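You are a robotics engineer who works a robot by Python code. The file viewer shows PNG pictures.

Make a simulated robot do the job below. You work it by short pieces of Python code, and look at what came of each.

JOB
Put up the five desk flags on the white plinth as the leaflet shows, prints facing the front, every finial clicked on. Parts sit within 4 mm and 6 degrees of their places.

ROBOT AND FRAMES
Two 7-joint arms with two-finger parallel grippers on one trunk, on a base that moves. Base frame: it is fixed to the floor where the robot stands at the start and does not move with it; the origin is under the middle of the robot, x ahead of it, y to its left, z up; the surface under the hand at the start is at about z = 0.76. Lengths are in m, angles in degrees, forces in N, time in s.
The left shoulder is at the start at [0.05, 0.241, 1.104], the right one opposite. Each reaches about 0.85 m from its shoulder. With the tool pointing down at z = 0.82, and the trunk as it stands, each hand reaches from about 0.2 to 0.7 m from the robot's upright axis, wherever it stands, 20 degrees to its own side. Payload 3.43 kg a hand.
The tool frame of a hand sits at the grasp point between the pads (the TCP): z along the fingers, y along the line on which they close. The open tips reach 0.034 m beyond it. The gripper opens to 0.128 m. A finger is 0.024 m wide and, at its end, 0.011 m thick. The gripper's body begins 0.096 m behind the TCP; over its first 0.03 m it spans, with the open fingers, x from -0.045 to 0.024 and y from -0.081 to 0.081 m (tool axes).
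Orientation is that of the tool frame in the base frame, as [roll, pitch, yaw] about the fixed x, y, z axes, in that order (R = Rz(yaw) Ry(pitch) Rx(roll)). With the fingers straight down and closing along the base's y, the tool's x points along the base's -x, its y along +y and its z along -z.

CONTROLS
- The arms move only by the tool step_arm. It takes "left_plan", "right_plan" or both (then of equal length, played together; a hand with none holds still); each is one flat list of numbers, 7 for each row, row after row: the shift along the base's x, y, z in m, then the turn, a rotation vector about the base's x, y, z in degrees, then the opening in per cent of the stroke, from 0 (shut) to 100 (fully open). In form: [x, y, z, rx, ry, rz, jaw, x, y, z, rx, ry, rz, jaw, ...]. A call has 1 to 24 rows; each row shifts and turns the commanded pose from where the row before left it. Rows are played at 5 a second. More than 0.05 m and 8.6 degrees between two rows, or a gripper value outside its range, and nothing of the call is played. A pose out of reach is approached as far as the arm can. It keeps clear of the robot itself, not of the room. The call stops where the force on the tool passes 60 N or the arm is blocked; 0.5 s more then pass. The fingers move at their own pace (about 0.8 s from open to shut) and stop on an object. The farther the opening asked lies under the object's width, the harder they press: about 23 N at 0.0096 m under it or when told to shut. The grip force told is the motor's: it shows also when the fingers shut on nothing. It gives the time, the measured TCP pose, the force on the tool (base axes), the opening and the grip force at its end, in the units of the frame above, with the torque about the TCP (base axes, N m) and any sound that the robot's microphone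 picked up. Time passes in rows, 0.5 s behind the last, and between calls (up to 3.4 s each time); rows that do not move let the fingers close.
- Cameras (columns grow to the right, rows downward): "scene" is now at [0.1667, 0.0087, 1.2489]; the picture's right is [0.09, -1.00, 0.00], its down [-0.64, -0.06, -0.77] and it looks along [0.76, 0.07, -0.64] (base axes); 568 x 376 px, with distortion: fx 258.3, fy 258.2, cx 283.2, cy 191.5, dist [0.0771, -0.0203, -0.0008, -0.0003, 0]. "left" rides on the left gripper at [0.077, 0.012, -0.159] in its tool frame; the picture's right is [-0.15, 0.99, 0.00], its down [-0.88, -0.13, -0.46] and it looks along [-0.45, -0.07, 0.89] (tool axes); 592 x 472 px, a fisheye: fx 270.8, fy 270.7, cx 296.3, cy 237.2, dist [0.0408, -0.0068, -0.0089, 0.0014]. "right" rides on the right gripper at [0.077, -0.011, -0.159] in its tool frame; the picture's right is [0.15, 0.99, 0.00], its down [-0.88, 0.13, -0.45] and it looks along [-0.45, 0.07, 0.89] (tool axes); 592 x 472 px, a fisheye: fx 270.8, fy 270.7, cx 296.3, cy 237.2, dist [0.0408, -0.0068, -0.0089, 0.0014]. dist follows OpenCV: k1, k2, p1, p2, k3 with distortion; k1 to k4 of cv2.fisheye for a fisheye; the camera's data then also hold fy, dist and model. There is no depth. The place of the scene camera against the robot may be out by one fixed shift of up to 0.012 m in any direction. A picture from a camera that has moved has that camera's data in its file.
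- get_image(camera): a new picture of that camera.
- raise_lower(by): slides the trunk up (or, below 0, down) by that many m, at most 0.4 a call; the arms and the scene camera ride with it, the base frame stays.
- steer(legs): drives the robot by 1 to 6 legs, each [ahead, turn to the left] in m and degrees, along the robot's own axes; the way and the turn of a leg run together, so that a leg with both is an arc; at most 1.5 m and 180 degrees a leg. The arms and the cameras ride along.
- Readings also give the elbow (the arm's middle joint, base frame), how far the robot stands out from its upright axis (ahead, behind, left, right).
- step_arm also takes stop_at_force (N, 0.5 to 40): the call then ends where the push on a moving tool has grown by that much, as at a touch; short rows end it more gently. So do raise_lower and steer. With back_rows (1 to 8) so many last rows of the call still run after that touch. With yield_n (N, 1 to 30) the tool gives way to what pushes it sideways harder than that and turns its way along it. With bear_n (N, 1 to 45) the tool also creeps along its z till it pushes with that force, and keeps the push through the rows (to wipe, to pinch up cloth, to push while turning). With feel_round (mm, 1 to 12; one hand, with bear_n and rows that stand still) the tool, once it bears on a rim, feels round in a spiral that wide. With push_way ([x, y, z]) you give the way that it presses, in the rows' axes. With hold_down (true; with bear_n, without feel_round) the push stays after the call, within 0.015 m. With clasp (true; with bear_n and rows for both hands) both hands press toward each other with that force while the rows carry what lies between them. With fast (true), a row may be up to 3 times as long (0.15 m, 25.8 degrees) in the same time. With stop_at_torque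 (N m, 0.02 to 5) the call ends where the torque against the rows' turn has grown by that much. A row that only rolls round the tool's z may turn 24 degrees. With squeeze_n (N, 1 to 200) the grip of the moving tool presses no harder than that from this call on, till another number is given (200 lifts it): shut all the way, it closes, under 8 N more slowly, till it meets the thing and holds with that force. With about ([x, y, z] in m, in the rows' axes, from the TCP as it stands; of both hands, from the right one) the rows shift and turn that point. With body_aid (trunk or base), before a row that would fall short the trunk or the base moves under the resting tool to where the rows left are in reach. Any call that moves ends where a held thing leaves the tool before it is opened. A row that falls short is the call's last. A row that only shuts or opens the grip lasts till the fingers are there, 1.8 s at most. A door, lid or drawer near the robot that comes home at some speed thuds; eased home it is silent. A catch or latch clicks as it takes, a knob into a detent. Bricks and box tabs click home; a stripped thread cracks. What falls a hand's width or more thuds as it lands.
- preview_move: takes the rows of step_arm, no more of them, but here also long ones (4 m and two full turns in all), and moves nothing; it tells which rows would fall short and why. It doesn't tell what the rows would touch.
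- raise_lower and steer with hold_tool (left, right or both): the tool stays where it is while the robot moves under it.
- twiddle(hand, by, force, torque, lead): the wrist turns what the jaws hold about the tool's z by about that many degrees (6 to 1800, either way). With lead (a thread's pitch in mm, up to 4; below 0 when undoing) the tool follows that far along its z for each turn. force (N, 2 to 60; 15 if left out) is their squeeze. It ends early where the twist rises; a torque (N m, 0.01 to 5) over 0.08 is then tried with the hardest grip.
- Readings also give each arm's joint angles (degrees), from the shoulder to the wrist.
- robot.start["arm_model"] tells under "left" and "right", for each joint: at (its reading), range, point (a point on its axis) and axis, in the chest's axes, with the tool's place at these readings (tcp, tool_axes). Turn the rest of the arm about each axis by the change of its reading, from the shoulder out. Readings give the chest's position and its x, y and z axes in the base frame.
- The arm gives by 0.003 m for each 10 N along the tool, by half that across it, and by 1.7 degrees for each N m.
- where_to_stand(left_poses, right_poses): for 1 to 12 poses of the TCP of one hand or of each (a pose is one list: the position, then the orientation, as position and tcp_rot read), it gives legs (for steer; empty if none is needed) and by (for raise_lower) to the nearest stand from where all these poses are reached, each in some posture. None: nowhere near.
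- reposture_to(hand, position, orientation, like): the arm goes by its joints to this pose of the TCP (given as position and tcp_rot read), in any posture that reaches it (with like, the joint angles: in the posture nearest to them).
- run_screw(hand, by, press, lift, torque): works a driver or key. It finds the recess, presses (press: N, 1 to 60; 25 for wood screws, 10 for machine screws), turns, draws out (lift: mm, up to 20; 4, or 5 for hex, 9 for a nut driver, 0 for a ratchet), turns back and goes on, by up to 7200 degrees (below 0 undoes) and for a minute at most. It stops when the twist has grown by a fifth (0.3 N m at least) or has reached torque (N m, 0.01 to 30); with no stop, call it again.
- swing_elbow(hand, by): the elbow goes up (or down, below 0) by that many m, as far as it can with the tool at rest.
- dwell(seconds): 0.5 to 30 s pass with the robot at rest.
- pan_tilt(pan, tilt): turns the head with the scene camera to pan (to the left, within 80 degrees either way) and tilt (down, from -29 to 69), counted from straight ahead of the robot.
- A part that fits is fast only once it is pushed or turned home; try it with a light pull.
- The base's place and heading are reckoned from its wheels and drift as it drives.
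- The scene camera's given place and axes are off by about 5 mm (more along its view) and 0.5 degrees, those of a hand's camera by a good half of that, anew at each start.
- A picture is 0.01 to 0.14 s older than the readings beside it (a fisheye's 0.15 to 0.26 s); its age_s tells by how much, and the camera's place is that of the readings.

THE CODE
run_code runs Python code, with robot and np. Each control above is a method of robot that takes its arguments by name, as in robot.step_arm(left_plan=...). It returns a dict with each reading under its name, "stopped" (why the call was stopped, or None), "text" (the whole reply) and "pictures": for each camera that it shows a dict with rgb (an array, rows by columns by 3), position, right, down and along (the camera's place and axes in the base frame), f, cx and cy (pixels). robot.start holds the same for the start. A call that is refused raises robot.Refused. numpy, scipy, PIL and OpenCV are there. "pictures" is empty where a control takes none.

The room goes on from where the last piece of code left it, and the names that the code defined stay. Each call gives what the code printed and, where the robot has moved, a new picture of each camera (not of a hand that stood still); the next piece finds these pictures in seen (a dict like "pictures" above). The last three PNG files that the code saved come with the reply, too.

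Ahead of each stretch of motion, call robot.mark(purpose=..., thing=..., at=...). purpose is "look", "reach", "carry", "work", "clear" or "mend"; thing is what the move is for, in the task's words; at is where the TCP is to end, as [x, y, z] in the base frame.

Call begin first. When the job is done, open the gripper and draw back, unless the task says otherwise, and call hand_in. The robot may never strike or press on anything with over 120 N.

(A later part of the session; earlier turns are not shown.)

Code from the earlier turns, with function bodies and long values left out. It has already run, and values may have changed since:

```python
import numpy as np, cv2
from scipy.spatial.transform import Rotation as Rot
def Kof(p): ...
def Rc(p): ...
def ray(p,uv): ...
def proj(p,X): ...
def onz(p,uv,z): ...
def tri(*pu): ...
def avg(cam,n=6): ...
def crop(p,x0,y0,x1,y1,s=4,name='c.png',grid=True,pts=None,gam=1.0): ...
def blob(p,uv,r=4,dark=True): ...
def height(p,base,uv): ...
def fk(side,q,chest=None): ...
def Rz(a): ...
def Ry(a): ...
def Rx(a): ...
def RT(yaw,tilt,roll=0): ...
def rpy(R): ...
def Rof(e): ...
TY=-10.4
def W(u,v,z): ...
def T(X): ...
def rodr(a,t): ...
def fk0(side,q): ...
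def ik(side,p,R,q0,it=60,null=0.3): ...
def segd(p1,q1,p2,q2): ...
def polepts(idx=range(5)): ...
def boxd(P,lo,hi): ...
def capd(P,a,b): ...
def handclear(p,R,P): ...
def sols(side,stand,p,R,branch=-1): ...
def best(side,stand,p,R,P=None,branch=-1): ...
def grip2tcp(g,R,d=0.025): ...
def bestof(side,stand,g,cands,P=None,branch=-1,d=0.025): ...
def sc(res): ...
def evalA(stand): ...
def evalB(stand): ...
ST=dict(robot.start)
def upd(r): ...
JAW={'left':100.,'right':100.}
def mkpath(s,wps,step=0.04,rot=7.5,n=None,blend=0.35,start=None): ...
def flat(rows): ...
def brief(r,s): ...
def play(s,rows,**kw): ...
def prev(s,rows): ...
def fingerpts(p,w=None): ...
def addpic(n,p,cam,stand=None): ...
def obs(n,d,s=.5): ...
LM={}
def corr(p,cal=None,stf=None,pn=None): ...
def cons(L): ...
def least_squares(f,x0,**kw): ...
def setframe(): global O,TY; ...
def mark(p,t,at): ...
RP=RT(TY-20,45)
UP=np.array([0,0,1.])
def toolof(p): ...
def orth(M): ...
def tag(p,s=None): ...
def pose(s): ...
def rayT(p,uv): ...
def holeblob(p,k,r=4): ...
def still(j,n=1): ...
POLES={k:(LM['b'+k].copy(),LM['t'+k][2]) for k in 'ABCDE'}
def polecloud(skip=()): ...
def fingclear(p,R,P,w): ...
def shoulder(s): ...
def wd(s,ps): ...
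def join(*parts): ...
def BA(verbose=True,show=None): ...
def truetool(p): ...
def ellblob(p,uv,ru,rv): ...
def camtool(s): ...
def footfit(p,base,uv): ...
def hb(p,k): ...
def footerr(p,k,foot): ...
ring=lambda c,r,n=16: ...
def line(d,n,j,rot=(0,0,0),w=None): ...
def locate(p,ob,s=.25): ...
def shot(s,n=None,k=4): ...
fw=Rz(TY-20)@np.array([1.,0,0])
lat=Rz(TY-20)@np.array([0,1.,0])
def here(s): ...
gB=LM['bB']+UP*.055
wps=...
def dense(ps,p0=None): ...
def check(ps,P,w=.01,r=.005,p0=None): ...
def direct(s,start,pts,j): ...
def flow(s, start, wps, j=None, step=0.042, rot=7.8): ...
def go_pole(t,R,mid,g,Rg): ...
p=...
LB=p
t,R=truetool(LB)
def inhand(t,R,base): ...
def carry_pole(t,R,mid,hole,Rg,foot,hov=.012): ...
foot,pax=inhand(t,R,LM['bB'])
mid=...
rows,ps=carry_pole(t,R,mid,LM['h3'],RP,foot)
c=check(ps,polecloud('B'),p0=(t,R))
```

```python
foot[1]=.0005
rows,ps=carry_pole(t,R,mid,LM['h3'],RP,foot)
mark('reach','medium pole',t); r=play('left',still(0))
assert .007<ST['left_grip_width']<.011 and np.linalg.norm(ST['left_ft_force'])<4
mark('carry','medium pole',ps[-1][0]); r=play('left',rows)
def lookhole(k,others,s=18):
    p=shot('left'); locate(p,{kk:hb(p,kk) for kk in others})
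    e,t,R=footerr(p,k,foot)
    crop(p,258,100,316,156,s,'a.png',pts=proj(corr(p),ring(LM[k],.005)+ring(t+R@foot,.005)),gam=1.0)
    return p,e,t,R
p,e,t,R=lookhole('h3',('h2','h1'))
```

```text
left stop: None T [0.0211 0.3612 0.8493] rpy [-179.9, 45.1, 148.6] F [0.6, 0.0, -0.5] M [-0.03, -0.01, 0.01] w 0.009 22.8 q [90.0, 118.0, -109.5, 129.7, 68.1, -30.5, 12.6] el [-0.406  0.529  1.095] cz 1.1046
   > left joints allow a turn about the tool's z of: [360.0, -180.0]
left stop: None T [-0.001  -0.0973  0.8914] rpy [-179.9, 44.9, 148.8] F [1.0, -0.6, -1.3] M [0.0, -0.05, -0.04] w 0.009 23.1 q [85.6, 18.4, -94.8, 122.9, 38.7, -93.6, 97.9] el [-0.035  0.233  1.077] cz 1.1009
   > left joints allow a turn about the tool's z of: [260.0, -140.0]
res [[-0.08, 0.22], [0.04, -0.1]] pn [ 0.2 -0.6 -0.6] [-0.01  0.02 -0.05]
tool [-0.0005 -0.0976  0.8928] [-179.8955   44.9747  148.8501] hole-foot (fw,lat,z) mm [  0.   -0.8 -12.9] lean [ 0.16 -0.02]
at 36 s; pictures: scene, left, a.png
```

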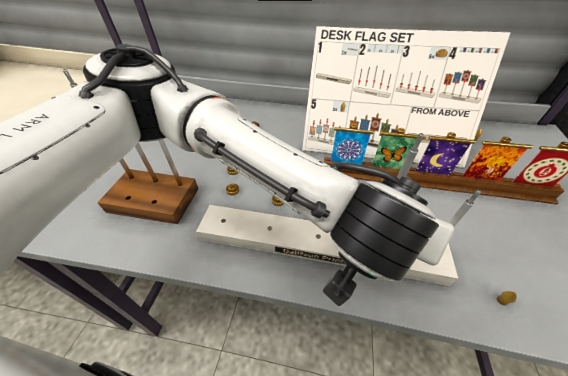

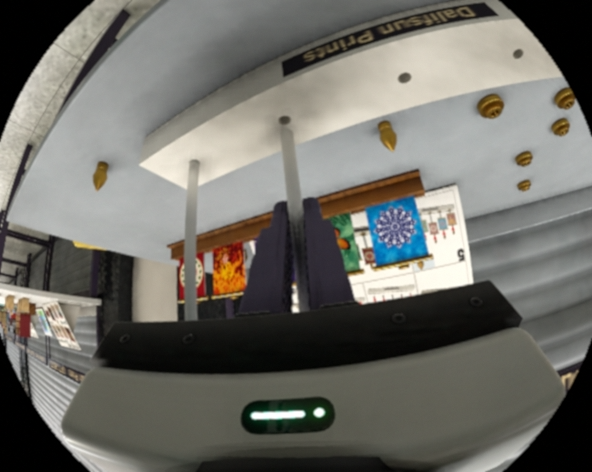

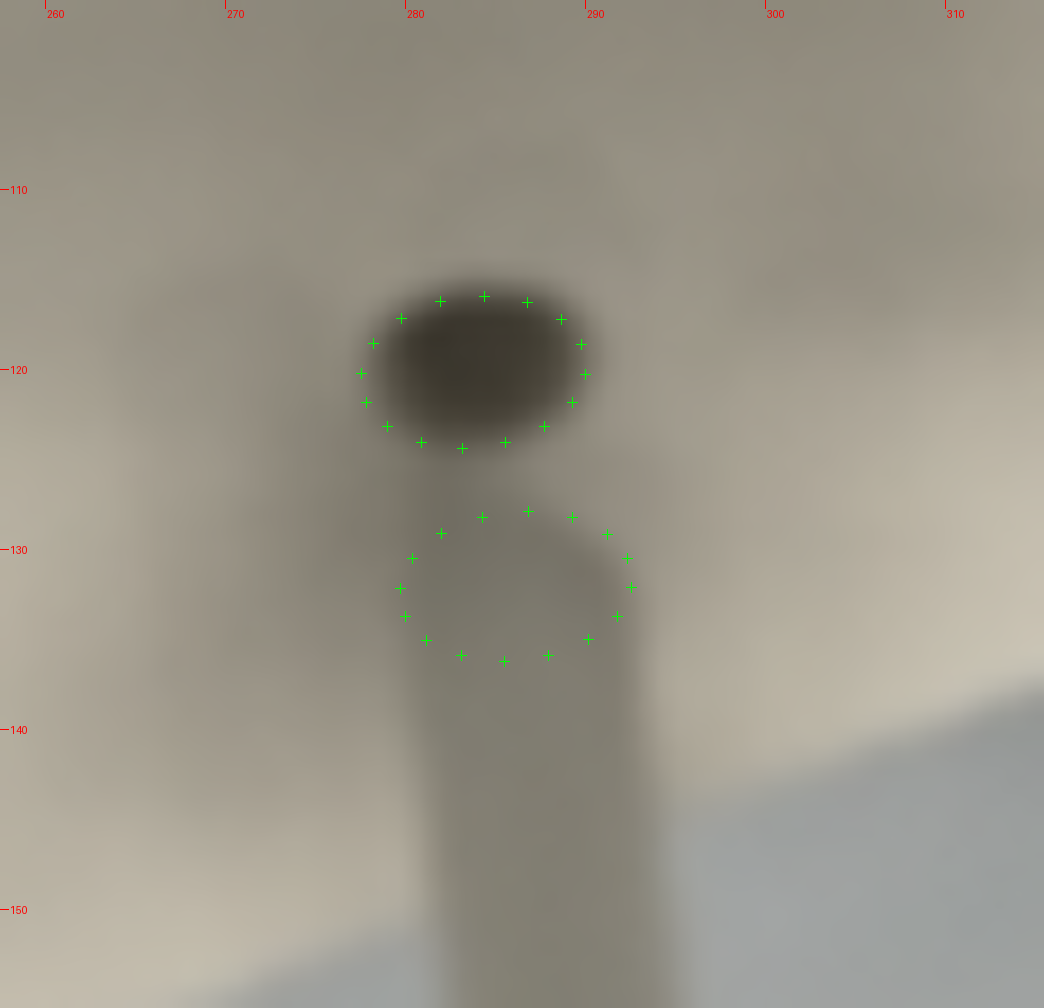

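```python
p,e,t,R=lookhole('h3',('h2','h1','h3'))
def insert(e,what):
    h=-e[2]; d=e*[1,1,0]
    rows=np.r_[line(d-UP*(h-.002),3,0,w=[2,2,1]),line(-UP*.036,8,0,w=[2,2,4,5,6,6,6,5])]
    mark('work',what+' into the plinth',t+d-UP*(h+.03))
    return play('left',rows,stop_at_force=6)
r=insert(e,'medium pole')
p,e,t,R=lookhole('h3',('h2','h1'))
```

```text
res [[-0.12, 0.42], [0.05, -0.09], [-0.01, -0.28]] pn [ 0.2 -0.5 -0.9] [ 0.04  0.01 -0.1 ]
tool [-0.0006 -0.0976  0.8925] [-179.967    44.9525  148.7411] hole-foot (fw,lat,z) mm [  0.1  -0.8 -12.6] lean [ 0.15 -0.08]
left stop: stopped in row 11 (left hand): the force on the tool changed by as much as was asked; the commanded pose now lies on the row's line, as far along as the tool got T [-0.0005 -0.0984  0.85  ] rpy [179.8, 45.3, 148.6] F [0.8, 0.8, 1.1] M [0.02, -0.01, 0.01] w 0.009 23.1 q [80.4, 17.8, -99.3, 120.8, 31.1, -91.5, 99.3] el [-0.038  0.232  1.049] cz 1.1027
   > left joints allow a turn about the tool's z of: [210.0, -140.0]
   > stopped in row 11 (left hand): the force on the tool changed by as much as was asked; the commanded pose now lies on the row's line, as far along as the tool got
res [[-0.08, 0.07], [0.07, -0.13]] pn [-0.6  0.3 -0.1] [ 0.01 -0.04  0.04]
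tool [-0.0005 -0.0991  0.8497] [179.9749  45.2819 148.8214] hole-foot (fw,lat,z) mm [-0.9  0.5 30.2] lean [-0.15  0.06]
at 39 s; pictures: scene, left, a.png
```

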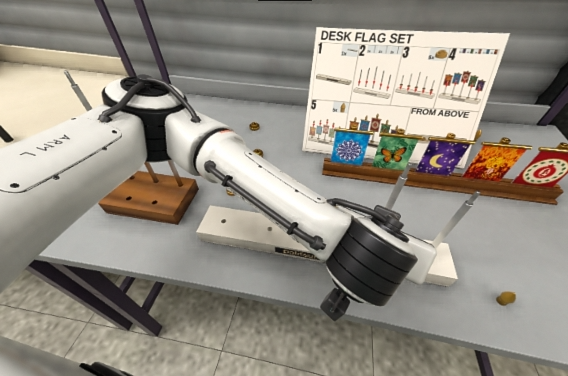

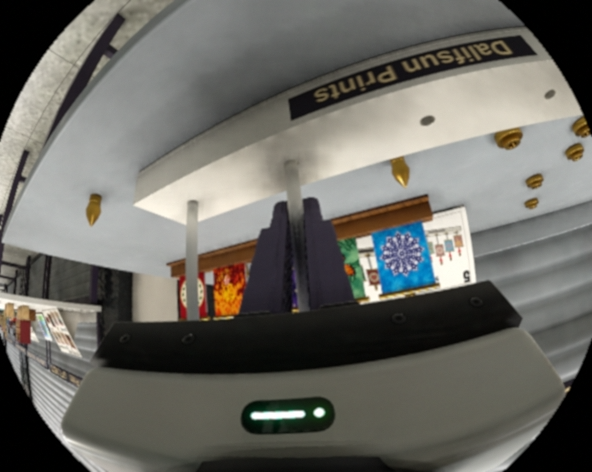

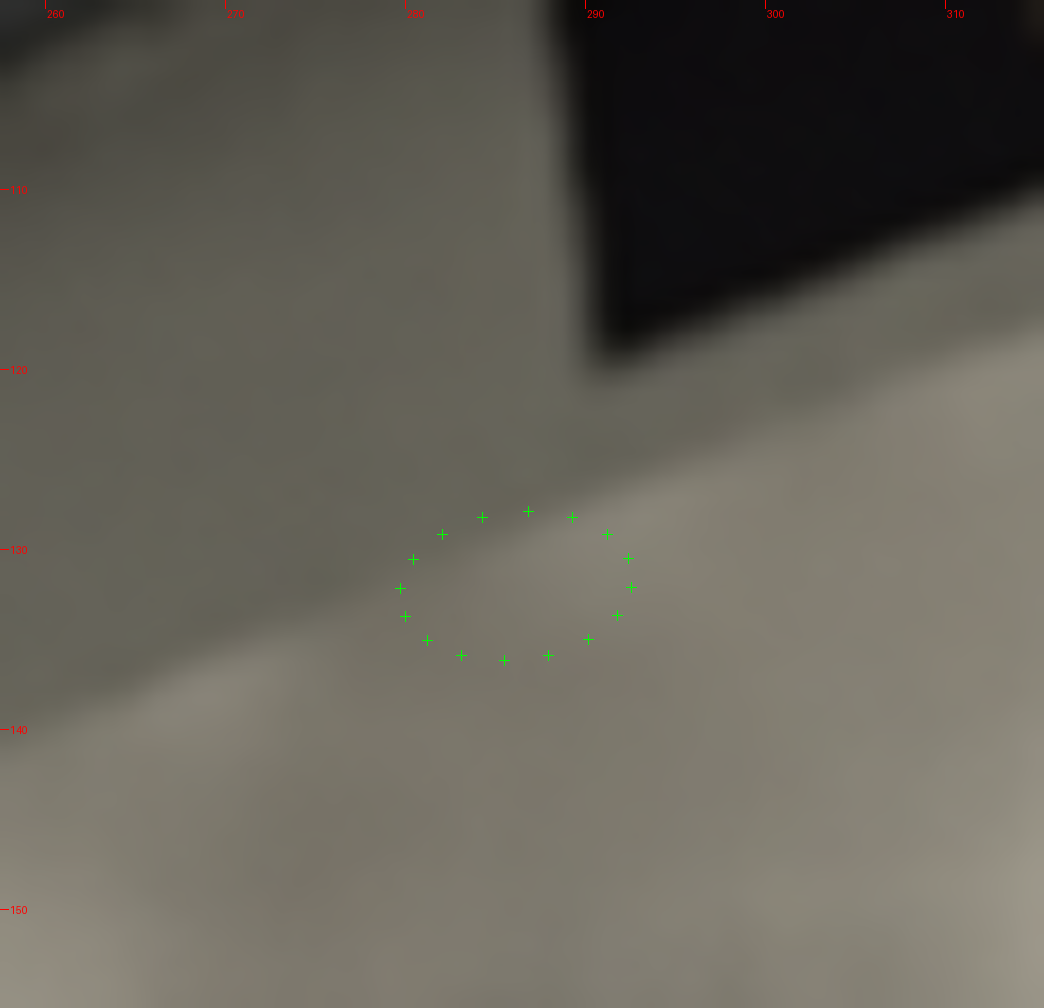

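```python
POLES['B']=(LM['h3'].copy(),1.0035)
gC=LM['bC']+UP*.055
mid=[(W(-.025,-.01,.885),RT(TY-27,45)),(W(.04,.10,.91),RT(TY-33,45)),(W(.04,.20,.93),RT(TY-34,45)),(W(.01,.30,.93),RT(TY-28,45)),(W(.008,.42,.905),RP)]
rows,ps=go_pole(t,R,mid,gC,RP)
print(prev('left',rows)); c=check(ps,polecloud(),w=.036,p0=(t,R)); print(wd('left',ps))
if c>.008 and wd('left',ps).min()>.232:
    mark('clear','medium pole',t-fw*.046); r=play('left',still(28))
    mark('reach','tall pole',gC); r=play('left',rows)
    p=shot('left'); 
    crop(p,100,60,400,280,5,'a.png',pts=proj(corr(p),[LM[k] for k in LM]+[LM['bC']+UP*z for z in(.02,.04,.06,.08,.1)]),gam=.8)
```

```text
every row is in reach
hand clear 0.030 at 19.8, finger clear 0.011 at 2.0, rows 21
[0.323 0.3   0.266 0.24  0.232 0.233 0.241 0.244 0.247 0.25  0.25  0.253 0.267 0.285 0.307 0.336 0.373 0.384 0.392 0.396 0.396]
at 39 s; pictures: scene
```

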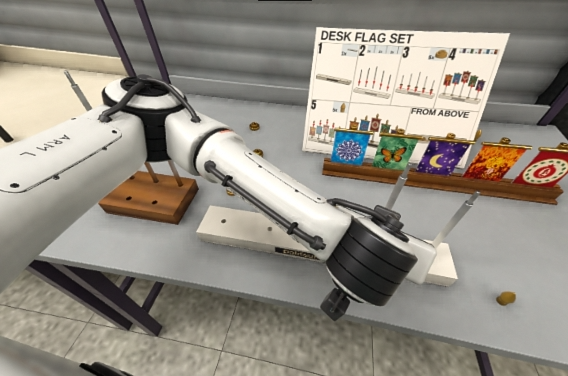

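```python
mid=[(W(-.03,-.04,.875),RT(TY-23,45)),(W(.035,.04,.895),RT(TY-30,45)),(W(.045,.20,.925),RT(TY-34,45)),(W(.01,.30,.925),RT(TY-28,45)),(W(.008,.42,.905),RP)]
rows,ps=go_pole(t,R,mid,gC,RP)
print(prev('left',rows)); c=check(ps,polecloud(),w=.036,p0=(t,R)); print(wd('left',ps))
if c>.008 and wd('left',ps).min()>.232:
    mark('clear','medium pole',t-fw*.046); r=play('left',still(28))
    mark('reach','tall pole',gC); r=play('left',rows)
    p=shot('left'); 
    crop(p,100,60,400,280,5,'a.png',pts=proj(corr(p),[LM[k] for k in LM]+[LM['bC']+UP*z for z in(.02,.04,.06,.08,.1)]),gam=.8)
```

```text
every row is in reach
hand clear 0.030 at 19.8, finger clear 0.010 at 2.5, rows 21
[0.323 0.3   0.27  0.255 0.254 0.252 0.246 0.244 0.249 0.254 0.253 0.254 0.266 0.285 0.306 0.336 0.373 0.384 0.392 0.396 0.396]
left stop: None T [-0.0022 -0.0986  0.8491] rpy [-179.8, 45.0, 148.7] F [-0.3, -0.2, -0.7] M [0.0, 0.0, -0.01] w 0.0358 0.0 q [80.4, 17.8, -99.0, 120.8, 31.6, -91.4, 99.3] el [-0.038  0.232  1.049] cz 1.1026
   > left joints allow a turn about the tool's z of: [210.0, -140.0]
left stop: None T [0.0782 0.4516 0.8493] rpy [179.8, 44.4, 148.4] F [0.4, -0.2, -0.3] M [0.01, 0.0, 0.04] w 0.0358 0.0 q [96.2, 111.7, -109.2, 106.7, 96.9, -34.7, -18.7] el [-0.372  0.533  1.083] cz 1.1008
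   > left joints allow a turn about the tool's z of: [150.0, -190.0]
at 45 s; pictures: scene, left, a.png
```

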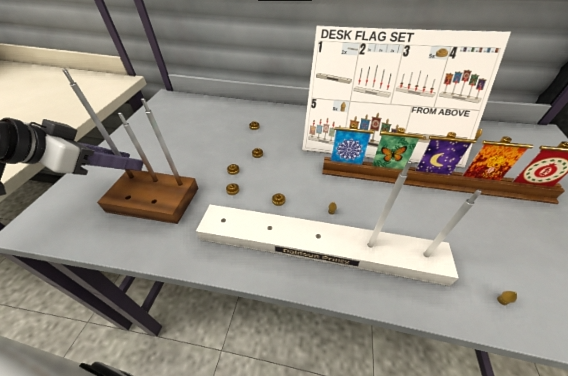

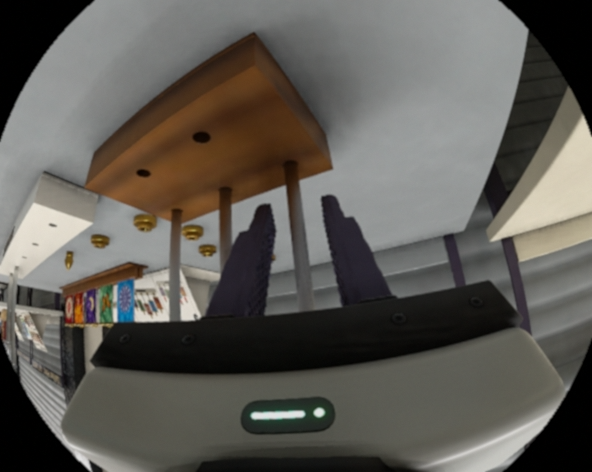

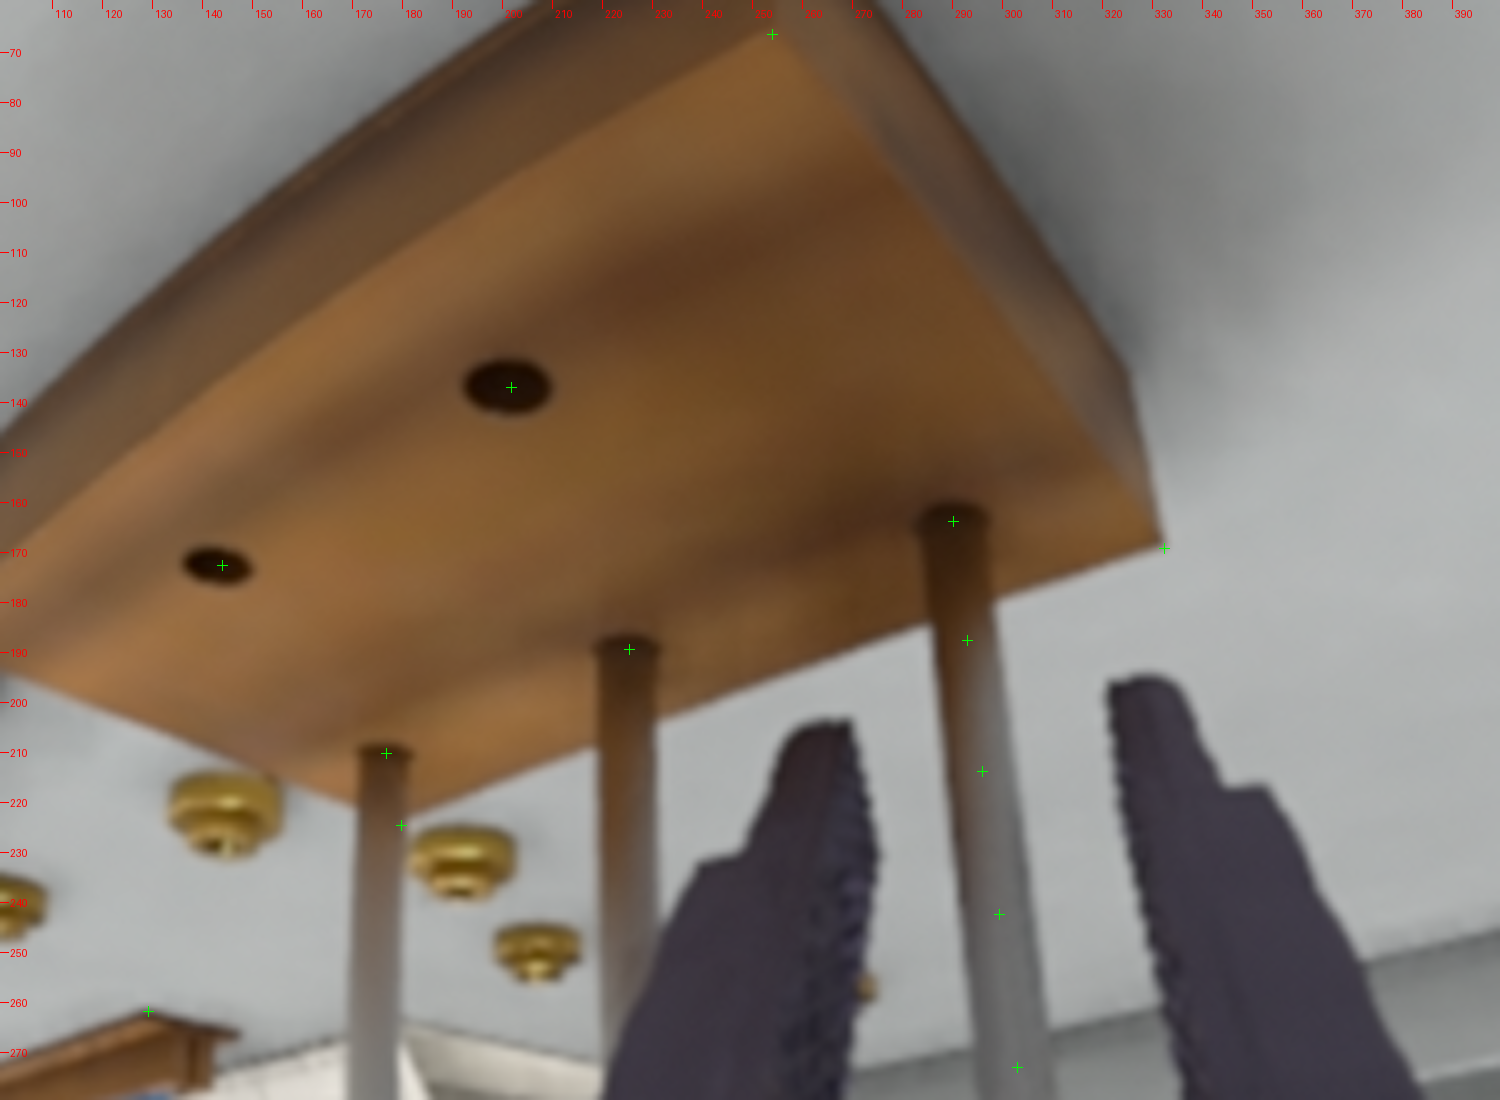

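```python
p=shot('left')
obs(p['name'],{k:hb(p,k) for k in('bA','bB','h0')},.25)
obs(p['name'],dict(bC=(290,163.6),bD=(225,189),bE=(176.3,210),sBL=(332.3,168.3),sFL=(254.3,65)),.6)
sd=BA(show=[p['name']]); setframe()
t,R=truetool(p); eg=(LM['bC']-t)@Rz(rpy(R)[2]-180); print(T(t),rpy(R),eg)
t2=t+lat*(eg[1]+.0003)
foot,pax=inhand(t2,R,LM['bC']); foot[1]=.0005; print(foot,proj(camtool('left'),foot))
def upright(R,pax,yaw):
    # the tool's orientation at this yaw that holds the pole upright
    a=np.degrees(np.arctan2(-pax[0],-pax[2])); return RT(yaw,a)
RG=upright(R,pax,TY-20); print(rpy(RG))
mid=[(W(.02,.455,.915),RP),(W(.0,.38,.92),RT(TY-22,45)),(W(.005,.27,.925),RT(TY-31,45)),(W(.045,.17,.92),RT(TY-34,45)),(W(.03,.06,.915),RT(TY-27,45))]
rows,ps=carry_pole(t2,R,mid,LM['h2'],RG,foot)
print(prev('left',rows)); c=check(ps,polecloud('C'),p0=(t2,R)); print(wd('left',ps))
```

```text
scene [-1.8 -1.3  3.8] [0.16 0.14 0.34] sd [2.5 2.6 3.5]
left [-1.8  0.2  4.7] [-0.08  0.17  0.11] sd [0.5 0.6 1.4]
right [-2.2 -2.7 -5.8] [ 0.18 -0.2   0.03] sd [1.2 1.4 1.4]
shift [0.002  0.0044 0.0013] {0: array([-0.005 , -0.0003, -0.0132])} cost 56.5
L16 0.1 [] [ 0.5 -0.2 -0. ] [ 0.01 -0.04  0.  ]
[0.5465 0.0667 0.    ] -11.29987738849522
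[0.0786 0.4504 0.8507] [179.9169  44.3354 148.7022] [ 0.0006  0.0005 -0.0546]
[0.0587 0.0005 0.0609] [286.2505 132.2816]
[180.      44.3355 148.7001]
every row is in reach
hand clear 0.046 at 9.8, finger clear 0.025 at 2.8, rows 19
[0.395 0.392 0.39  0.365 0.329 0.297 0.273 0.257 0.245 0.242 0.247 0.245 0.239 0.24  0.243 0.253 0.255 0.256 0.256]
at 45 s; pictures: scene
```

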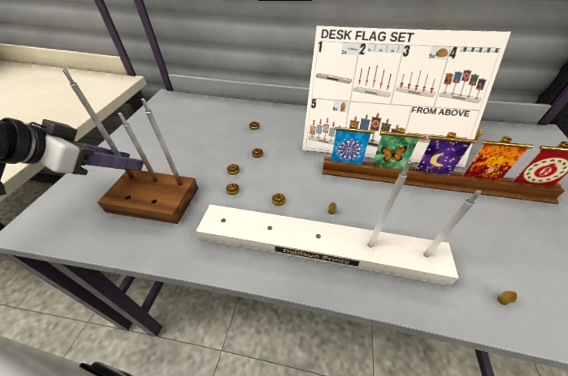

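```python
t2=t+lat*.0005
rows,ps=carry_pole(t2,R,mid,LM['h2'],RG,foot)
mark('reach','tall pole',t2); r=play('left',np.r_[line(t2-t,1,20),still(0)])
assert .007<ST['left_grip_width']<.011 and np.linalg.norm(ST['left_ft_force'])<4
mark('carry','tall pole',ps[-1][0]); r=play('left',rows)
p,e,t,R=lookhole('h2',('h2','h1','h0'))
```

```text
left stop: None T [0.0786 0.4517 0.8496] rpy [179.8, 44.2, 148.6] F [-0.3, -1.1, 0.4] M [0.0, 0.03, 0.01] w 0.0093 23.3 q [96.2, 111.6, -109.1, 106.5, 97.2, -34.9, -18.9] el [-0.369  0.535  1.082] cz 1.1008
   > left joints allow a turn about the tool's z of: [150.0, -190.0]
left stop: None T [-0.0013  0.0004  0.8925] rpy [179.9, 44.8, 148.3] F [-0.2, -0.1, -1.2] M [-0.01, -0.02, 0.01] w 0.0093 23.4 q [89.9, 38.0, -100.2, 138.3, 37.6, -87.8, 97.3] el [-0.054  0.339  1.097] cz 1.1025
   > left joints allow a turn about the tool's z of: [310.0, -150.0]
res [[-0.12, 0.12], [-0.02, 0.06], [0.08, -0.08]] pn [-0.9  0.2 -0.4] [-0.01 -0.03 -0.04]
tool [-0.0006 -0.0007  0.8938] [-179.9844   44.7806  148.5009] hole-foot (fw,lat,z) mm [ -0.9   0.4 -13.2] lean [-0.34  0.29]
at 50 s; pictures: scene, left, a.png
```

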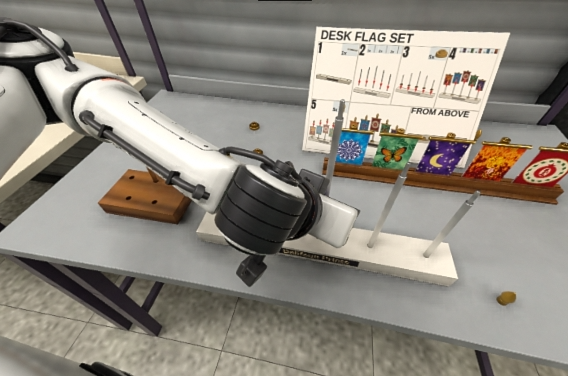

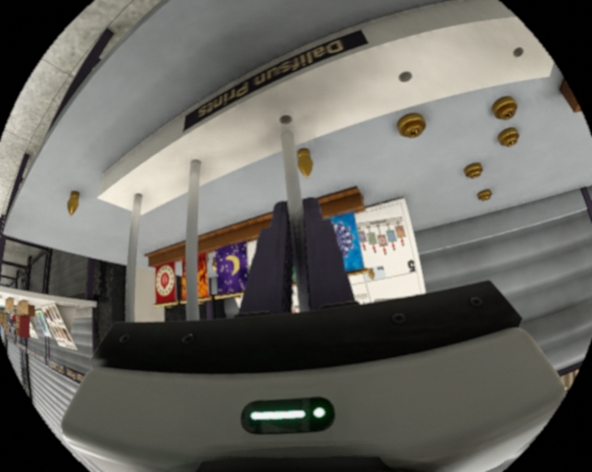

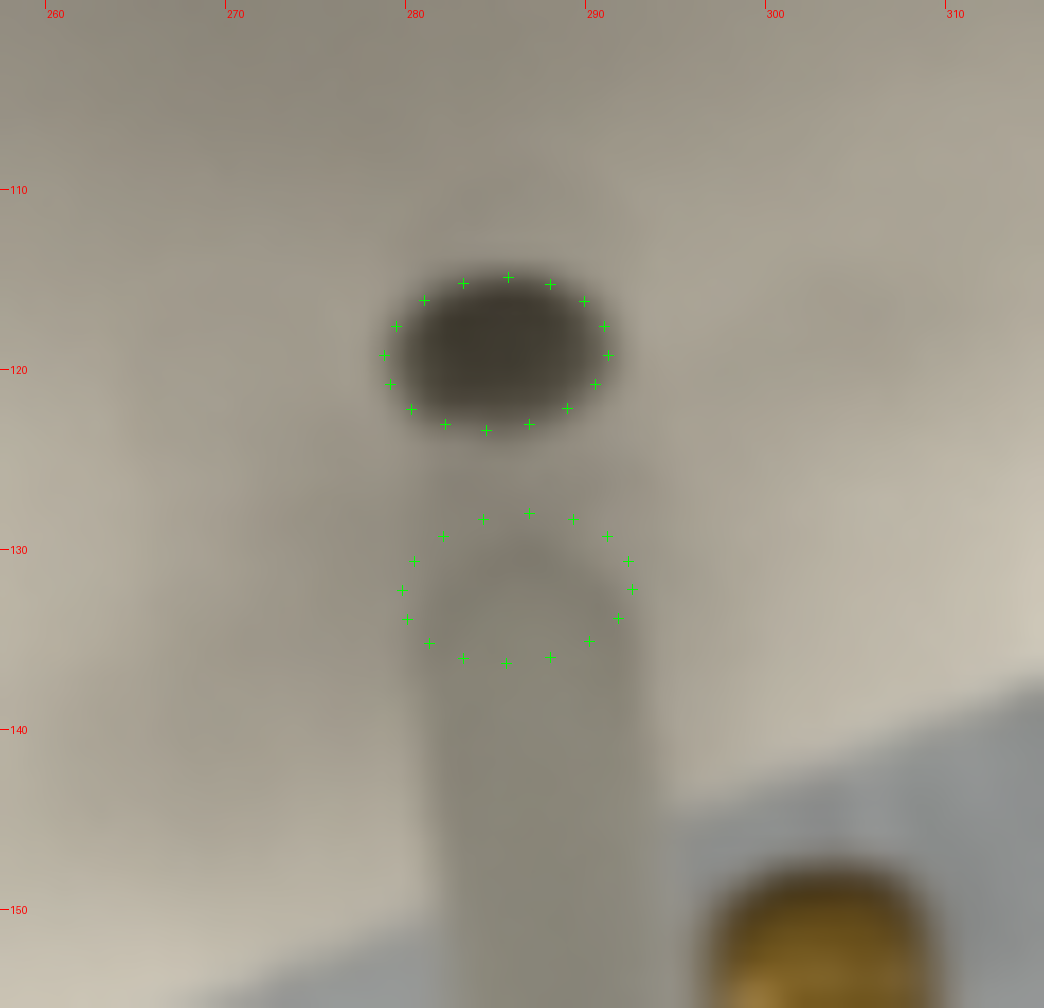

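```python
r=insert(e-fw*.0003,'tall pole')
p,e,t,R=lookhole('h2',('h1','h0'))
```

```text
left stop: stopped in row 7 (left hand): the force on the tool changed by as much as was asked; the commanded pose now lies on the row's line, as far along as the tool got T [-0.0013  0.001   0.8805] rpy [-179.9, 44.9, 148.3] F [-0.2, 0.7, -0.7] M [0.0, 0.04, 0.04] w 0.0093 22.8 q [87.8, 38.2, -101.6, 138.1, 34.2, -87.4, 97.8] el [-0.055  0.337  1.091] cz 1.1025
   > left joints allow a turn about the tool's z of: [310.0, -150.0]
   > stopped in row 7 (left hand): the force on the tool changed by as much as was asked; the commanded pose now lies on the row's line, as far along as the tool got
res [[0.01, -0.01], [-0.03, -0.08]] pn [-0.2  0.6 -0.6] [ 0.    0.01 -0.06]
tool [-0.0014  0.0006  0.8803] [-179.7179   44.9158  148.5786] hole-foot (fw,lat,z) mm [ 0.1 -0.3  0.3] lean [-0.36  0.53]
at 52 s; pictures: scene, left, a.png
```

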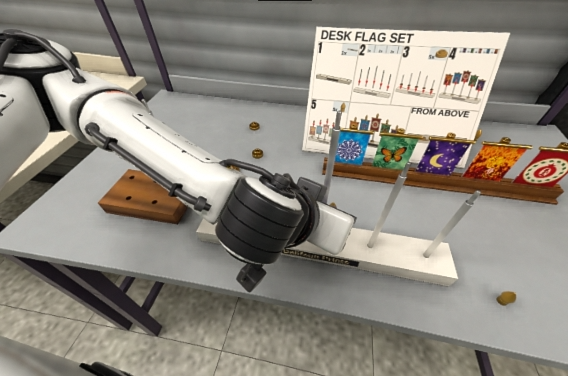

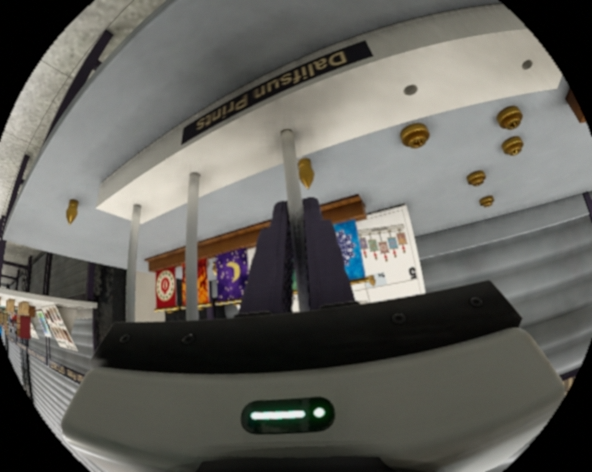

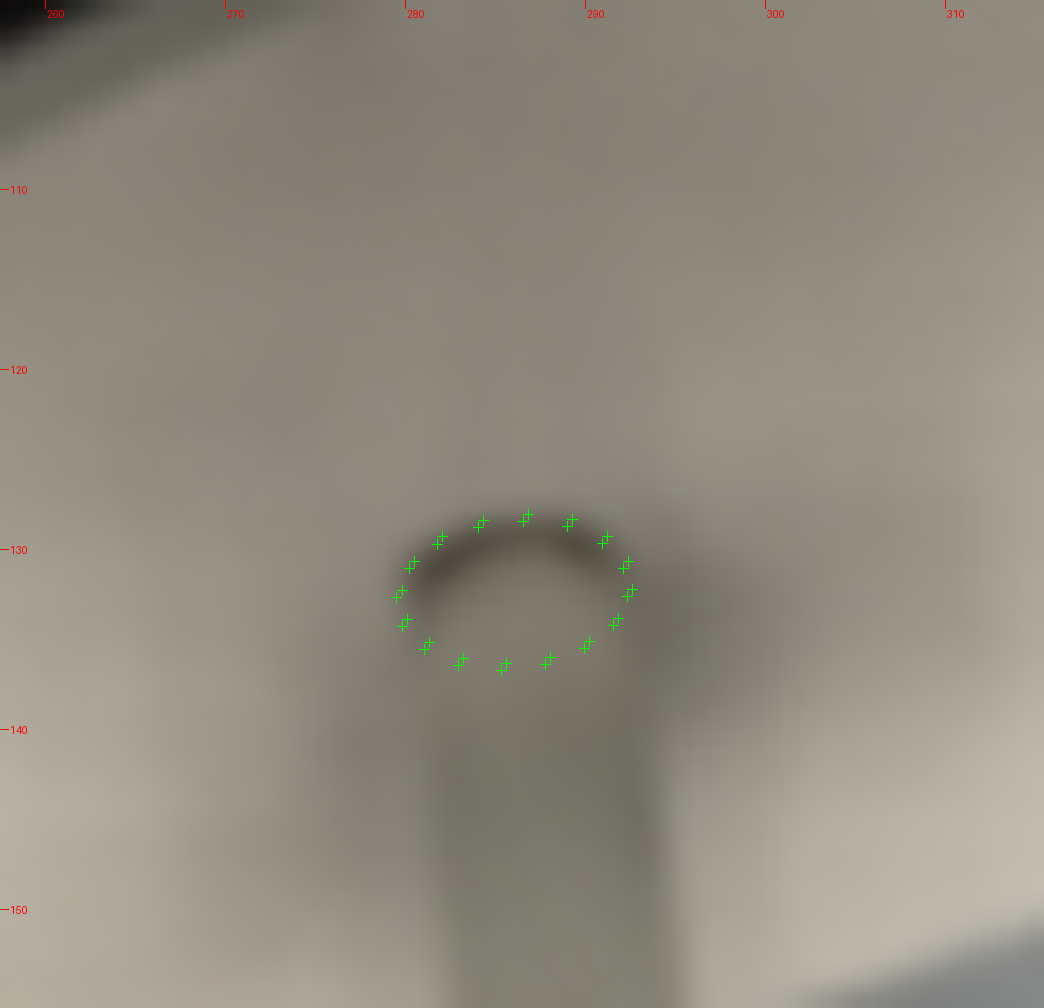

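```python
rows=np.r_[line(-fw*.0018-lat*.0005+UP*.0003,1,0),still(0),line(-UP*.034,7,0,w=[2,3,5,6,6,6,6])]
mark('work','tall pole into the plinth',t-UP*.03)
r=play('left',rows,stop_at_force=6)
p,e,t,R=lookhole('h2',('h1','h0'))
```

```text
left stop: stopped in row 9 (left hand): the force on the tool changed by as much as was asked; the commanded pose now lies on the row's line, as far along as the tool got T [-0.0021  0.0004  0.8488] rpy [179.8, 44.4, 148.3] F [1.1, 1.0, 0.1] M [-0.02, -0.05, 0.0] w 0.0093 23.4 q [83.6, 37.5, -104.1, 136.3, 29.0, -86.4, 98.4] el [-0.055  0.336  1.071] cz 1.1025
   > left joints allow a turn about the tool's z of: [310.0, -150.0]
   > stopped in row 9 (left hand): the force on the tool changed by as much as was asked; the commanded pose now lies on the row's line, as far along as the tool got
res [[-0.1, 0.21], [0.11, -0.02]] pn [ 0.6 -0.6  0.7] [ 0.12 -0.08 -0.06]
tool [-0.0017  0.      0.8501] [179.7865  44.3836 148.302 ] hole-foot (fw,lat,z) mm [ 0.9 -0.1 30.5] lean [-0.09 -0.05]
at 55 s; pictures: scene, left, a.png
```

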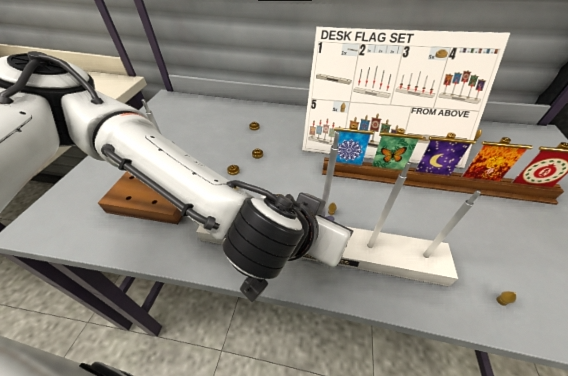

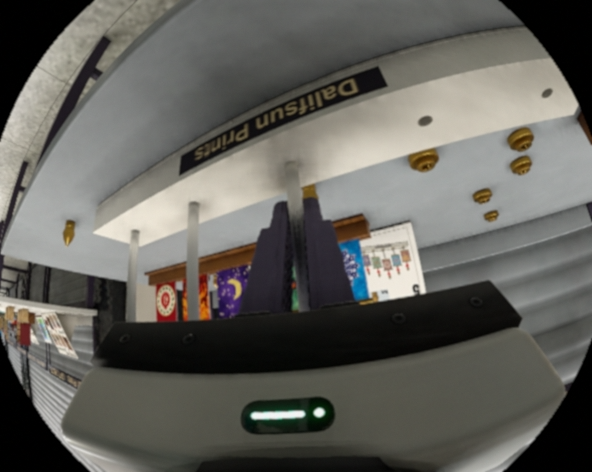

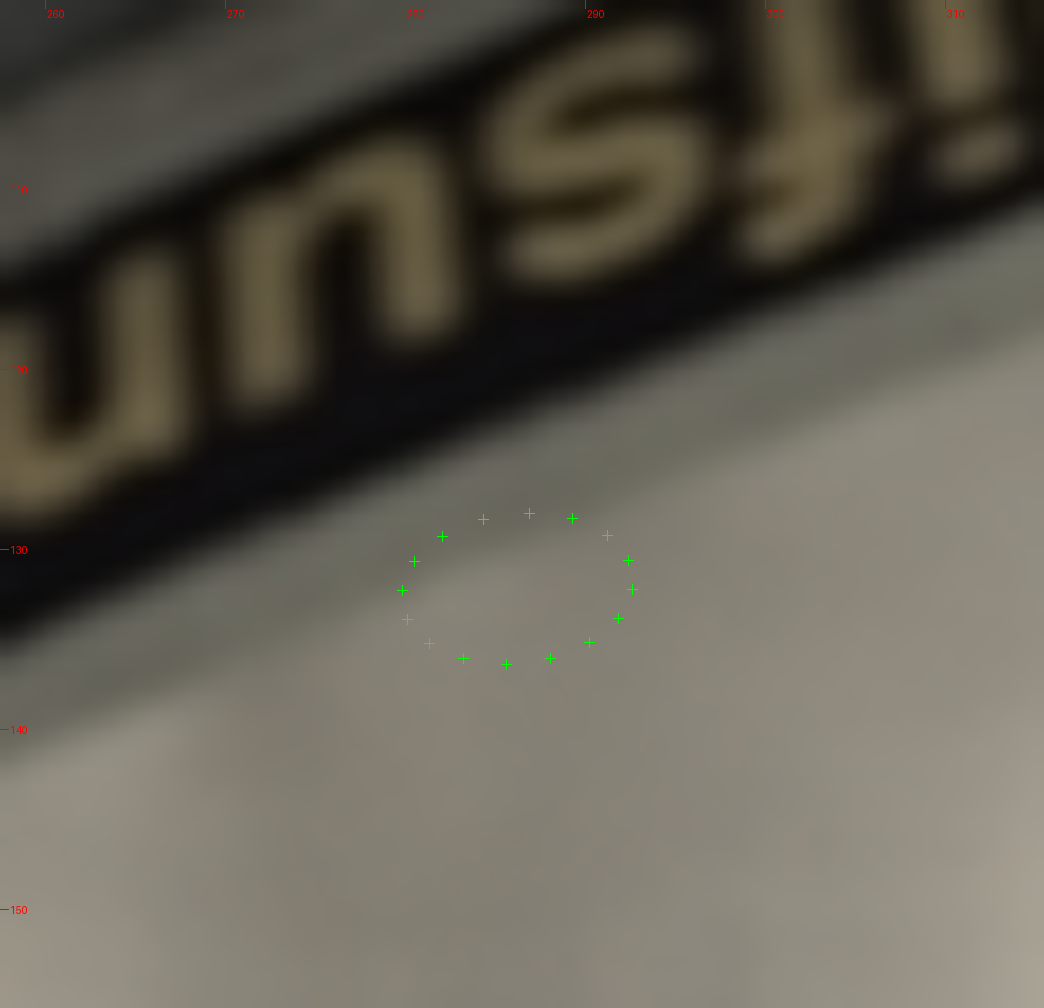

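```python
POLES['C']=(LM['h2'].copy(),1.0385)
mark('clear','tall pole',t); r=play('left',still(28))
r=upd(robot.raise_lower(by=0.07,hold_tool='left')); brief(r,'left')
p=shot('left'); locate(p,{k:hb(p,k) for k in('h1','h0')}); t,R=truetool(p); print(T(t),rpy(R))
gE=LM['bE']+UP*.055; RE=RT(TY-30,45)
mid=[(W(-.035,.07,.865),RT(TY-28,45)),(W(.0,.16,.875),RT(TY-36,45)),(W(.0,.29,.885),RT(TY-33,45))]
rows,ps=go_pole(t,R,mid,gE,RE)
print(prev('left',rows)); c=check(ps,polecloud(),w=.036,p0=(t,R)); print(wd('left',ps))
```

```text
left stop: None T [-0.0028  0.002   0.8506] rpy [179.8, 44.4, 148.3] F [0.6, -0.3, 0.5] M [0.01, 0.02, -0.01] w 0.0362 0.0 q [83.6, 37.7, -104.2, 136.5, 28.9, -86.4, 98.4] el [-0.055  0.336  1.071] cz 1.1025
   > left joints allow a turn about the tool's z of: [310.0, -150.0]
left stop: None T [-0.0029  0.0003  0.8489] rpy [179.8, 44.4, 148.3] F [-0.7, -0.9, 0.3] M [0.04, 0.0, 0.02] w 0.0362 0.1 q [75.5, 36.0, -111.0, 130.1, 16.4, -82.1, 101.6] el [-0.061  0.333  1.1  ] cz 1.1707
res [[0.09, -0.05], [-0.11, -0.02]] pn [-0.2  0.5 -1.6] [-0.03  0.01 -0.01]
[-0.0029  0.0002  0.8495] [179.9345  44.4323 148.4151]
every row is in reach
hand clear 0.001 at 14.8, finger clear 0.005 at 11.8, rows 15
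[0.278 0.253 0.231 0.226 0.233 0.245 0.254 0.265 0.282 0.309 0.339 0.354 0.365 0.369 0.369]
at 58 s; pictures: scene, right, left
```

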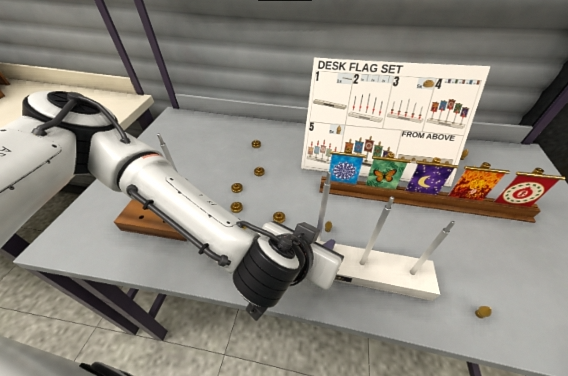

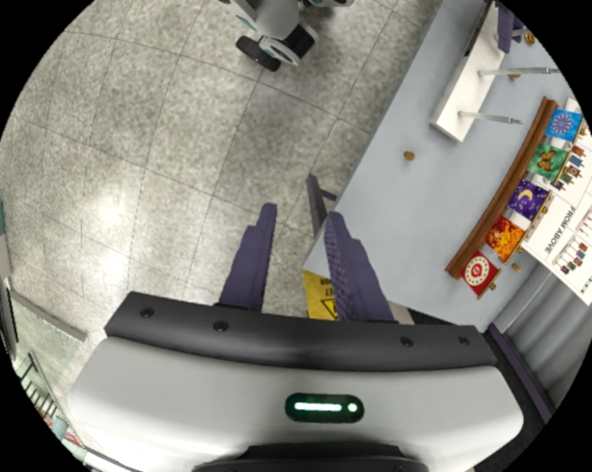

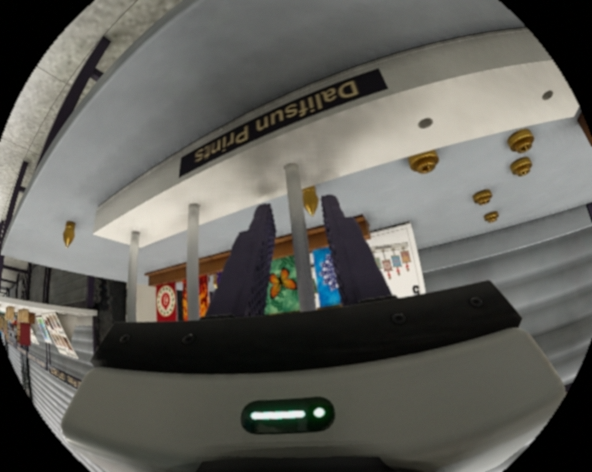

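```python
RE=RT(TY-15,45)
mid=[(W(-.042,.05,.853),RT(TY-22,45)),(W(.005,.11,.86),RT(TY-30,45)),(W(.01,.2,.872),RT(TY-30,45)),(W(0,.32,.882),RT(TY-19,45))]
rows,ps=go_pole(t,R,mid,gE,RE)
print(prev('left',rows)); c=check(ps,polecloud(),w=.036,p0=(t,R)); print(wd('left',ps))
if c>.007 and wd('left',ps).min()>.23:
    mark('reach','medium pole',gE); r=play('left',rows)
    p=shot('left'); 
    crop(p,130,60,480,280,4,'a.png',pts=proj(corr(p),[LM[k] for k in LM]+[LM['bE']+UP*z for z in(.02,.04,.06,.08,.1)]),gam=.8)
```

```text
every row is in reach
hand clear 0.015 at 14.8, finger clear 0.012 at 12.8, rows 15
[0.278 0.253 0.239 0.241 0.249 0.249 0.252 0.254 0.258 0.267 0.292 0.315 0.33  0.337 0.337]
left stop: None T [0.0799 0.3315 0.8528] rpy [179.7, 45.0, 153.7] F [-0.5, 0.5, 0.4] M [0.01, 0.03, -0.02] w 0.0362 0.0 q [85.1, 96.7, -117.8, 120.3, 28.8, -26.8, 59.7] el [-0.289  0.533  1.163] cz 1.1725
   > left joints allow a turn about the tool's z of: [240.0, -120.0]
at 61 s; pictures: scene, left, a.png
```

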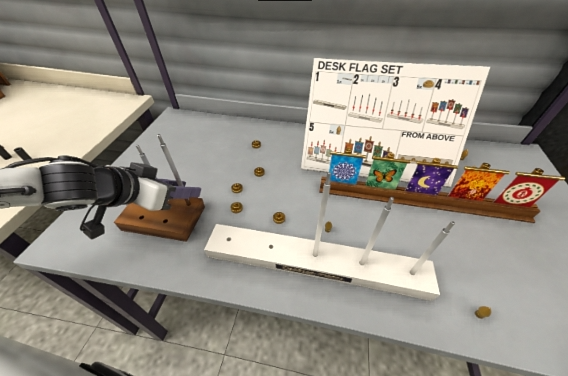

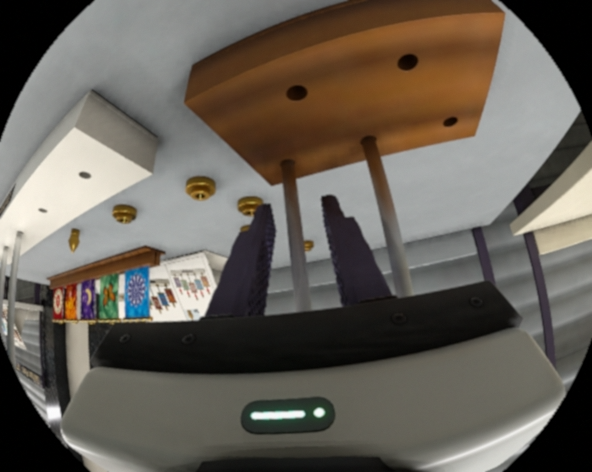

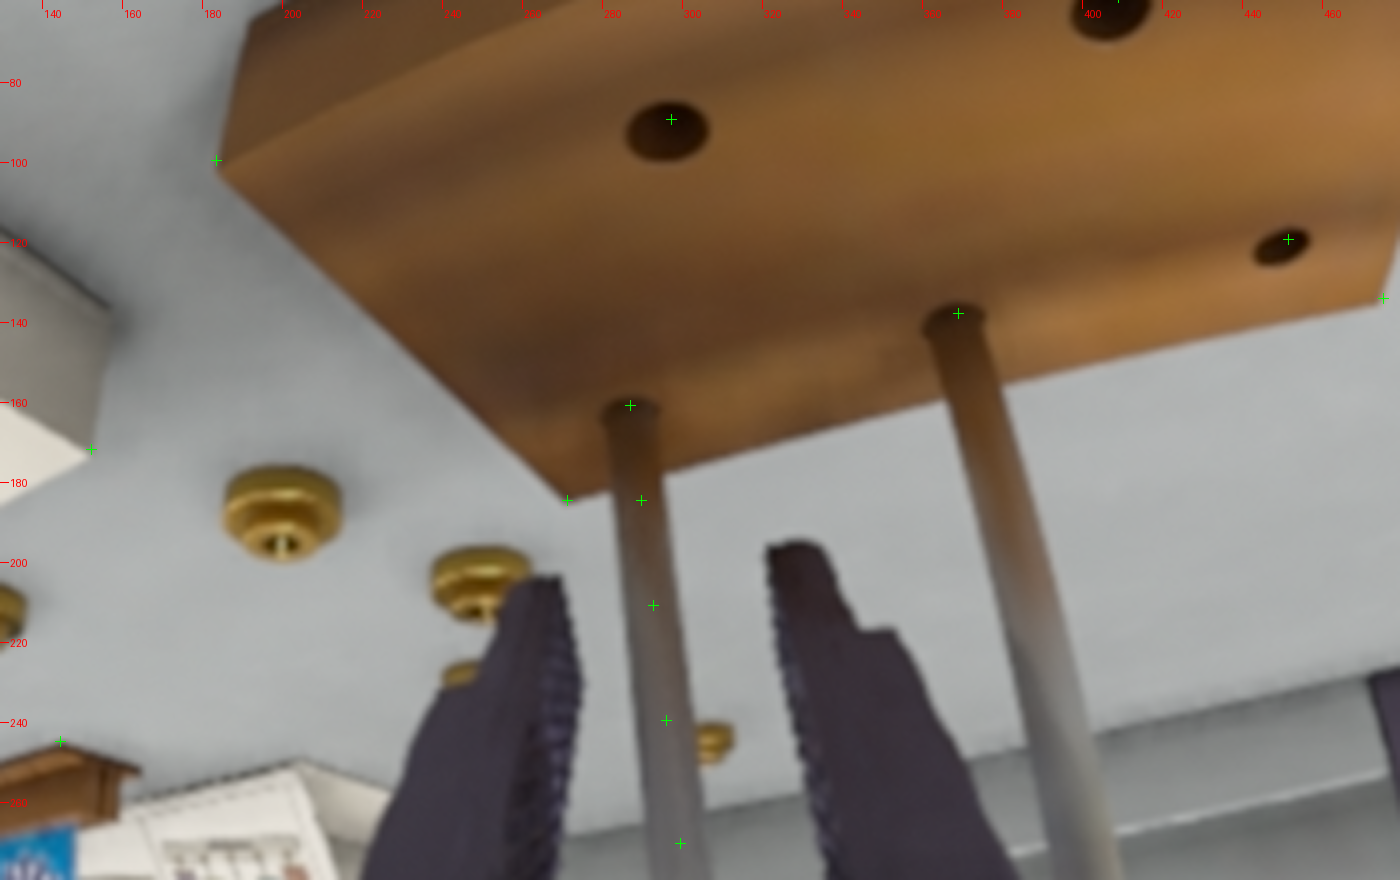

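```python
p=shot('left')
obs(p['name'],{k:hb(p,k) for k in('bA','bB','bC','h0','h1')},.25)
obs(p['name'],dict(bE=(287,162.8),bD=(368,140),sBR=(271.5,185.3),sFR=(183.8,102.3),sBL=(474.7,135),pBL=(152,173.5)),.6)
sd=BA(show=[p['name']]); setframe()
t,R=truetool(p); eg=(LM['bE']-t)@Rz(rpy(R)[2]-180); print(T(t),rpy(R),eg)
lt=R[:,1]; t2=t+lt*(eg[1]-.0002)
foot,pax=inhand(t2,R,LM['bE']); foot[1]=.0005; print(foot,proj(camtool('left'),foot))
RG=upright(R,pax,TY-36)
mid=[(W(.05,.29,.91),RT(TY-20,45)),(W(.025,.18,.912),RT(TY-32,45))]
rows,ps=carry_pole(t2,R,mid,LM['h1'],RG,foot)
print(prev('left',rows)); c=check(ps,polecloud('E'),p0=(t2,R)); print(wd('left',ps))
```

```text
scene [-1.7 -1.4  3.9] [0.14 0.17 0.35] sd [2.5 2.6 3.5]
left [-1.7  0.2  4.7] [-0.08  0.14  0.11] sd [0.5 0.6 1.4]
right [-2.1 -2.7 -5.8] [ 0.19 -0.21  0.04] sd [1.2 1.4 1.4]
shift [0.0021 0.0048 0.0013] {0: array([-0.0049, -0.0003, -0.0134])} cost 67.3
L22 0.19 [] [-1.   0.9 -0.2] [ 0.01  0.02 -0.11]
[0.5467 0.0666 0.    ] -11.319198156987706
[0.078  0.3327 0.8524] [-179.9795   44.8858  153.9479] [ 0.002  -0.0016 -0.0564]
[0.0596 0.0005 0.0626] [286.0995 130.9452]
every row is in reach
hand clear 0.016 at 1.0, finger clear 0.025 at 0.2, rows 12
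[0.33  0.323 0.316 0.288 0.27  0.257 0.247 0.235 0.228 0.234 0.236 0.236]
at 61 s; pictures: scene
```

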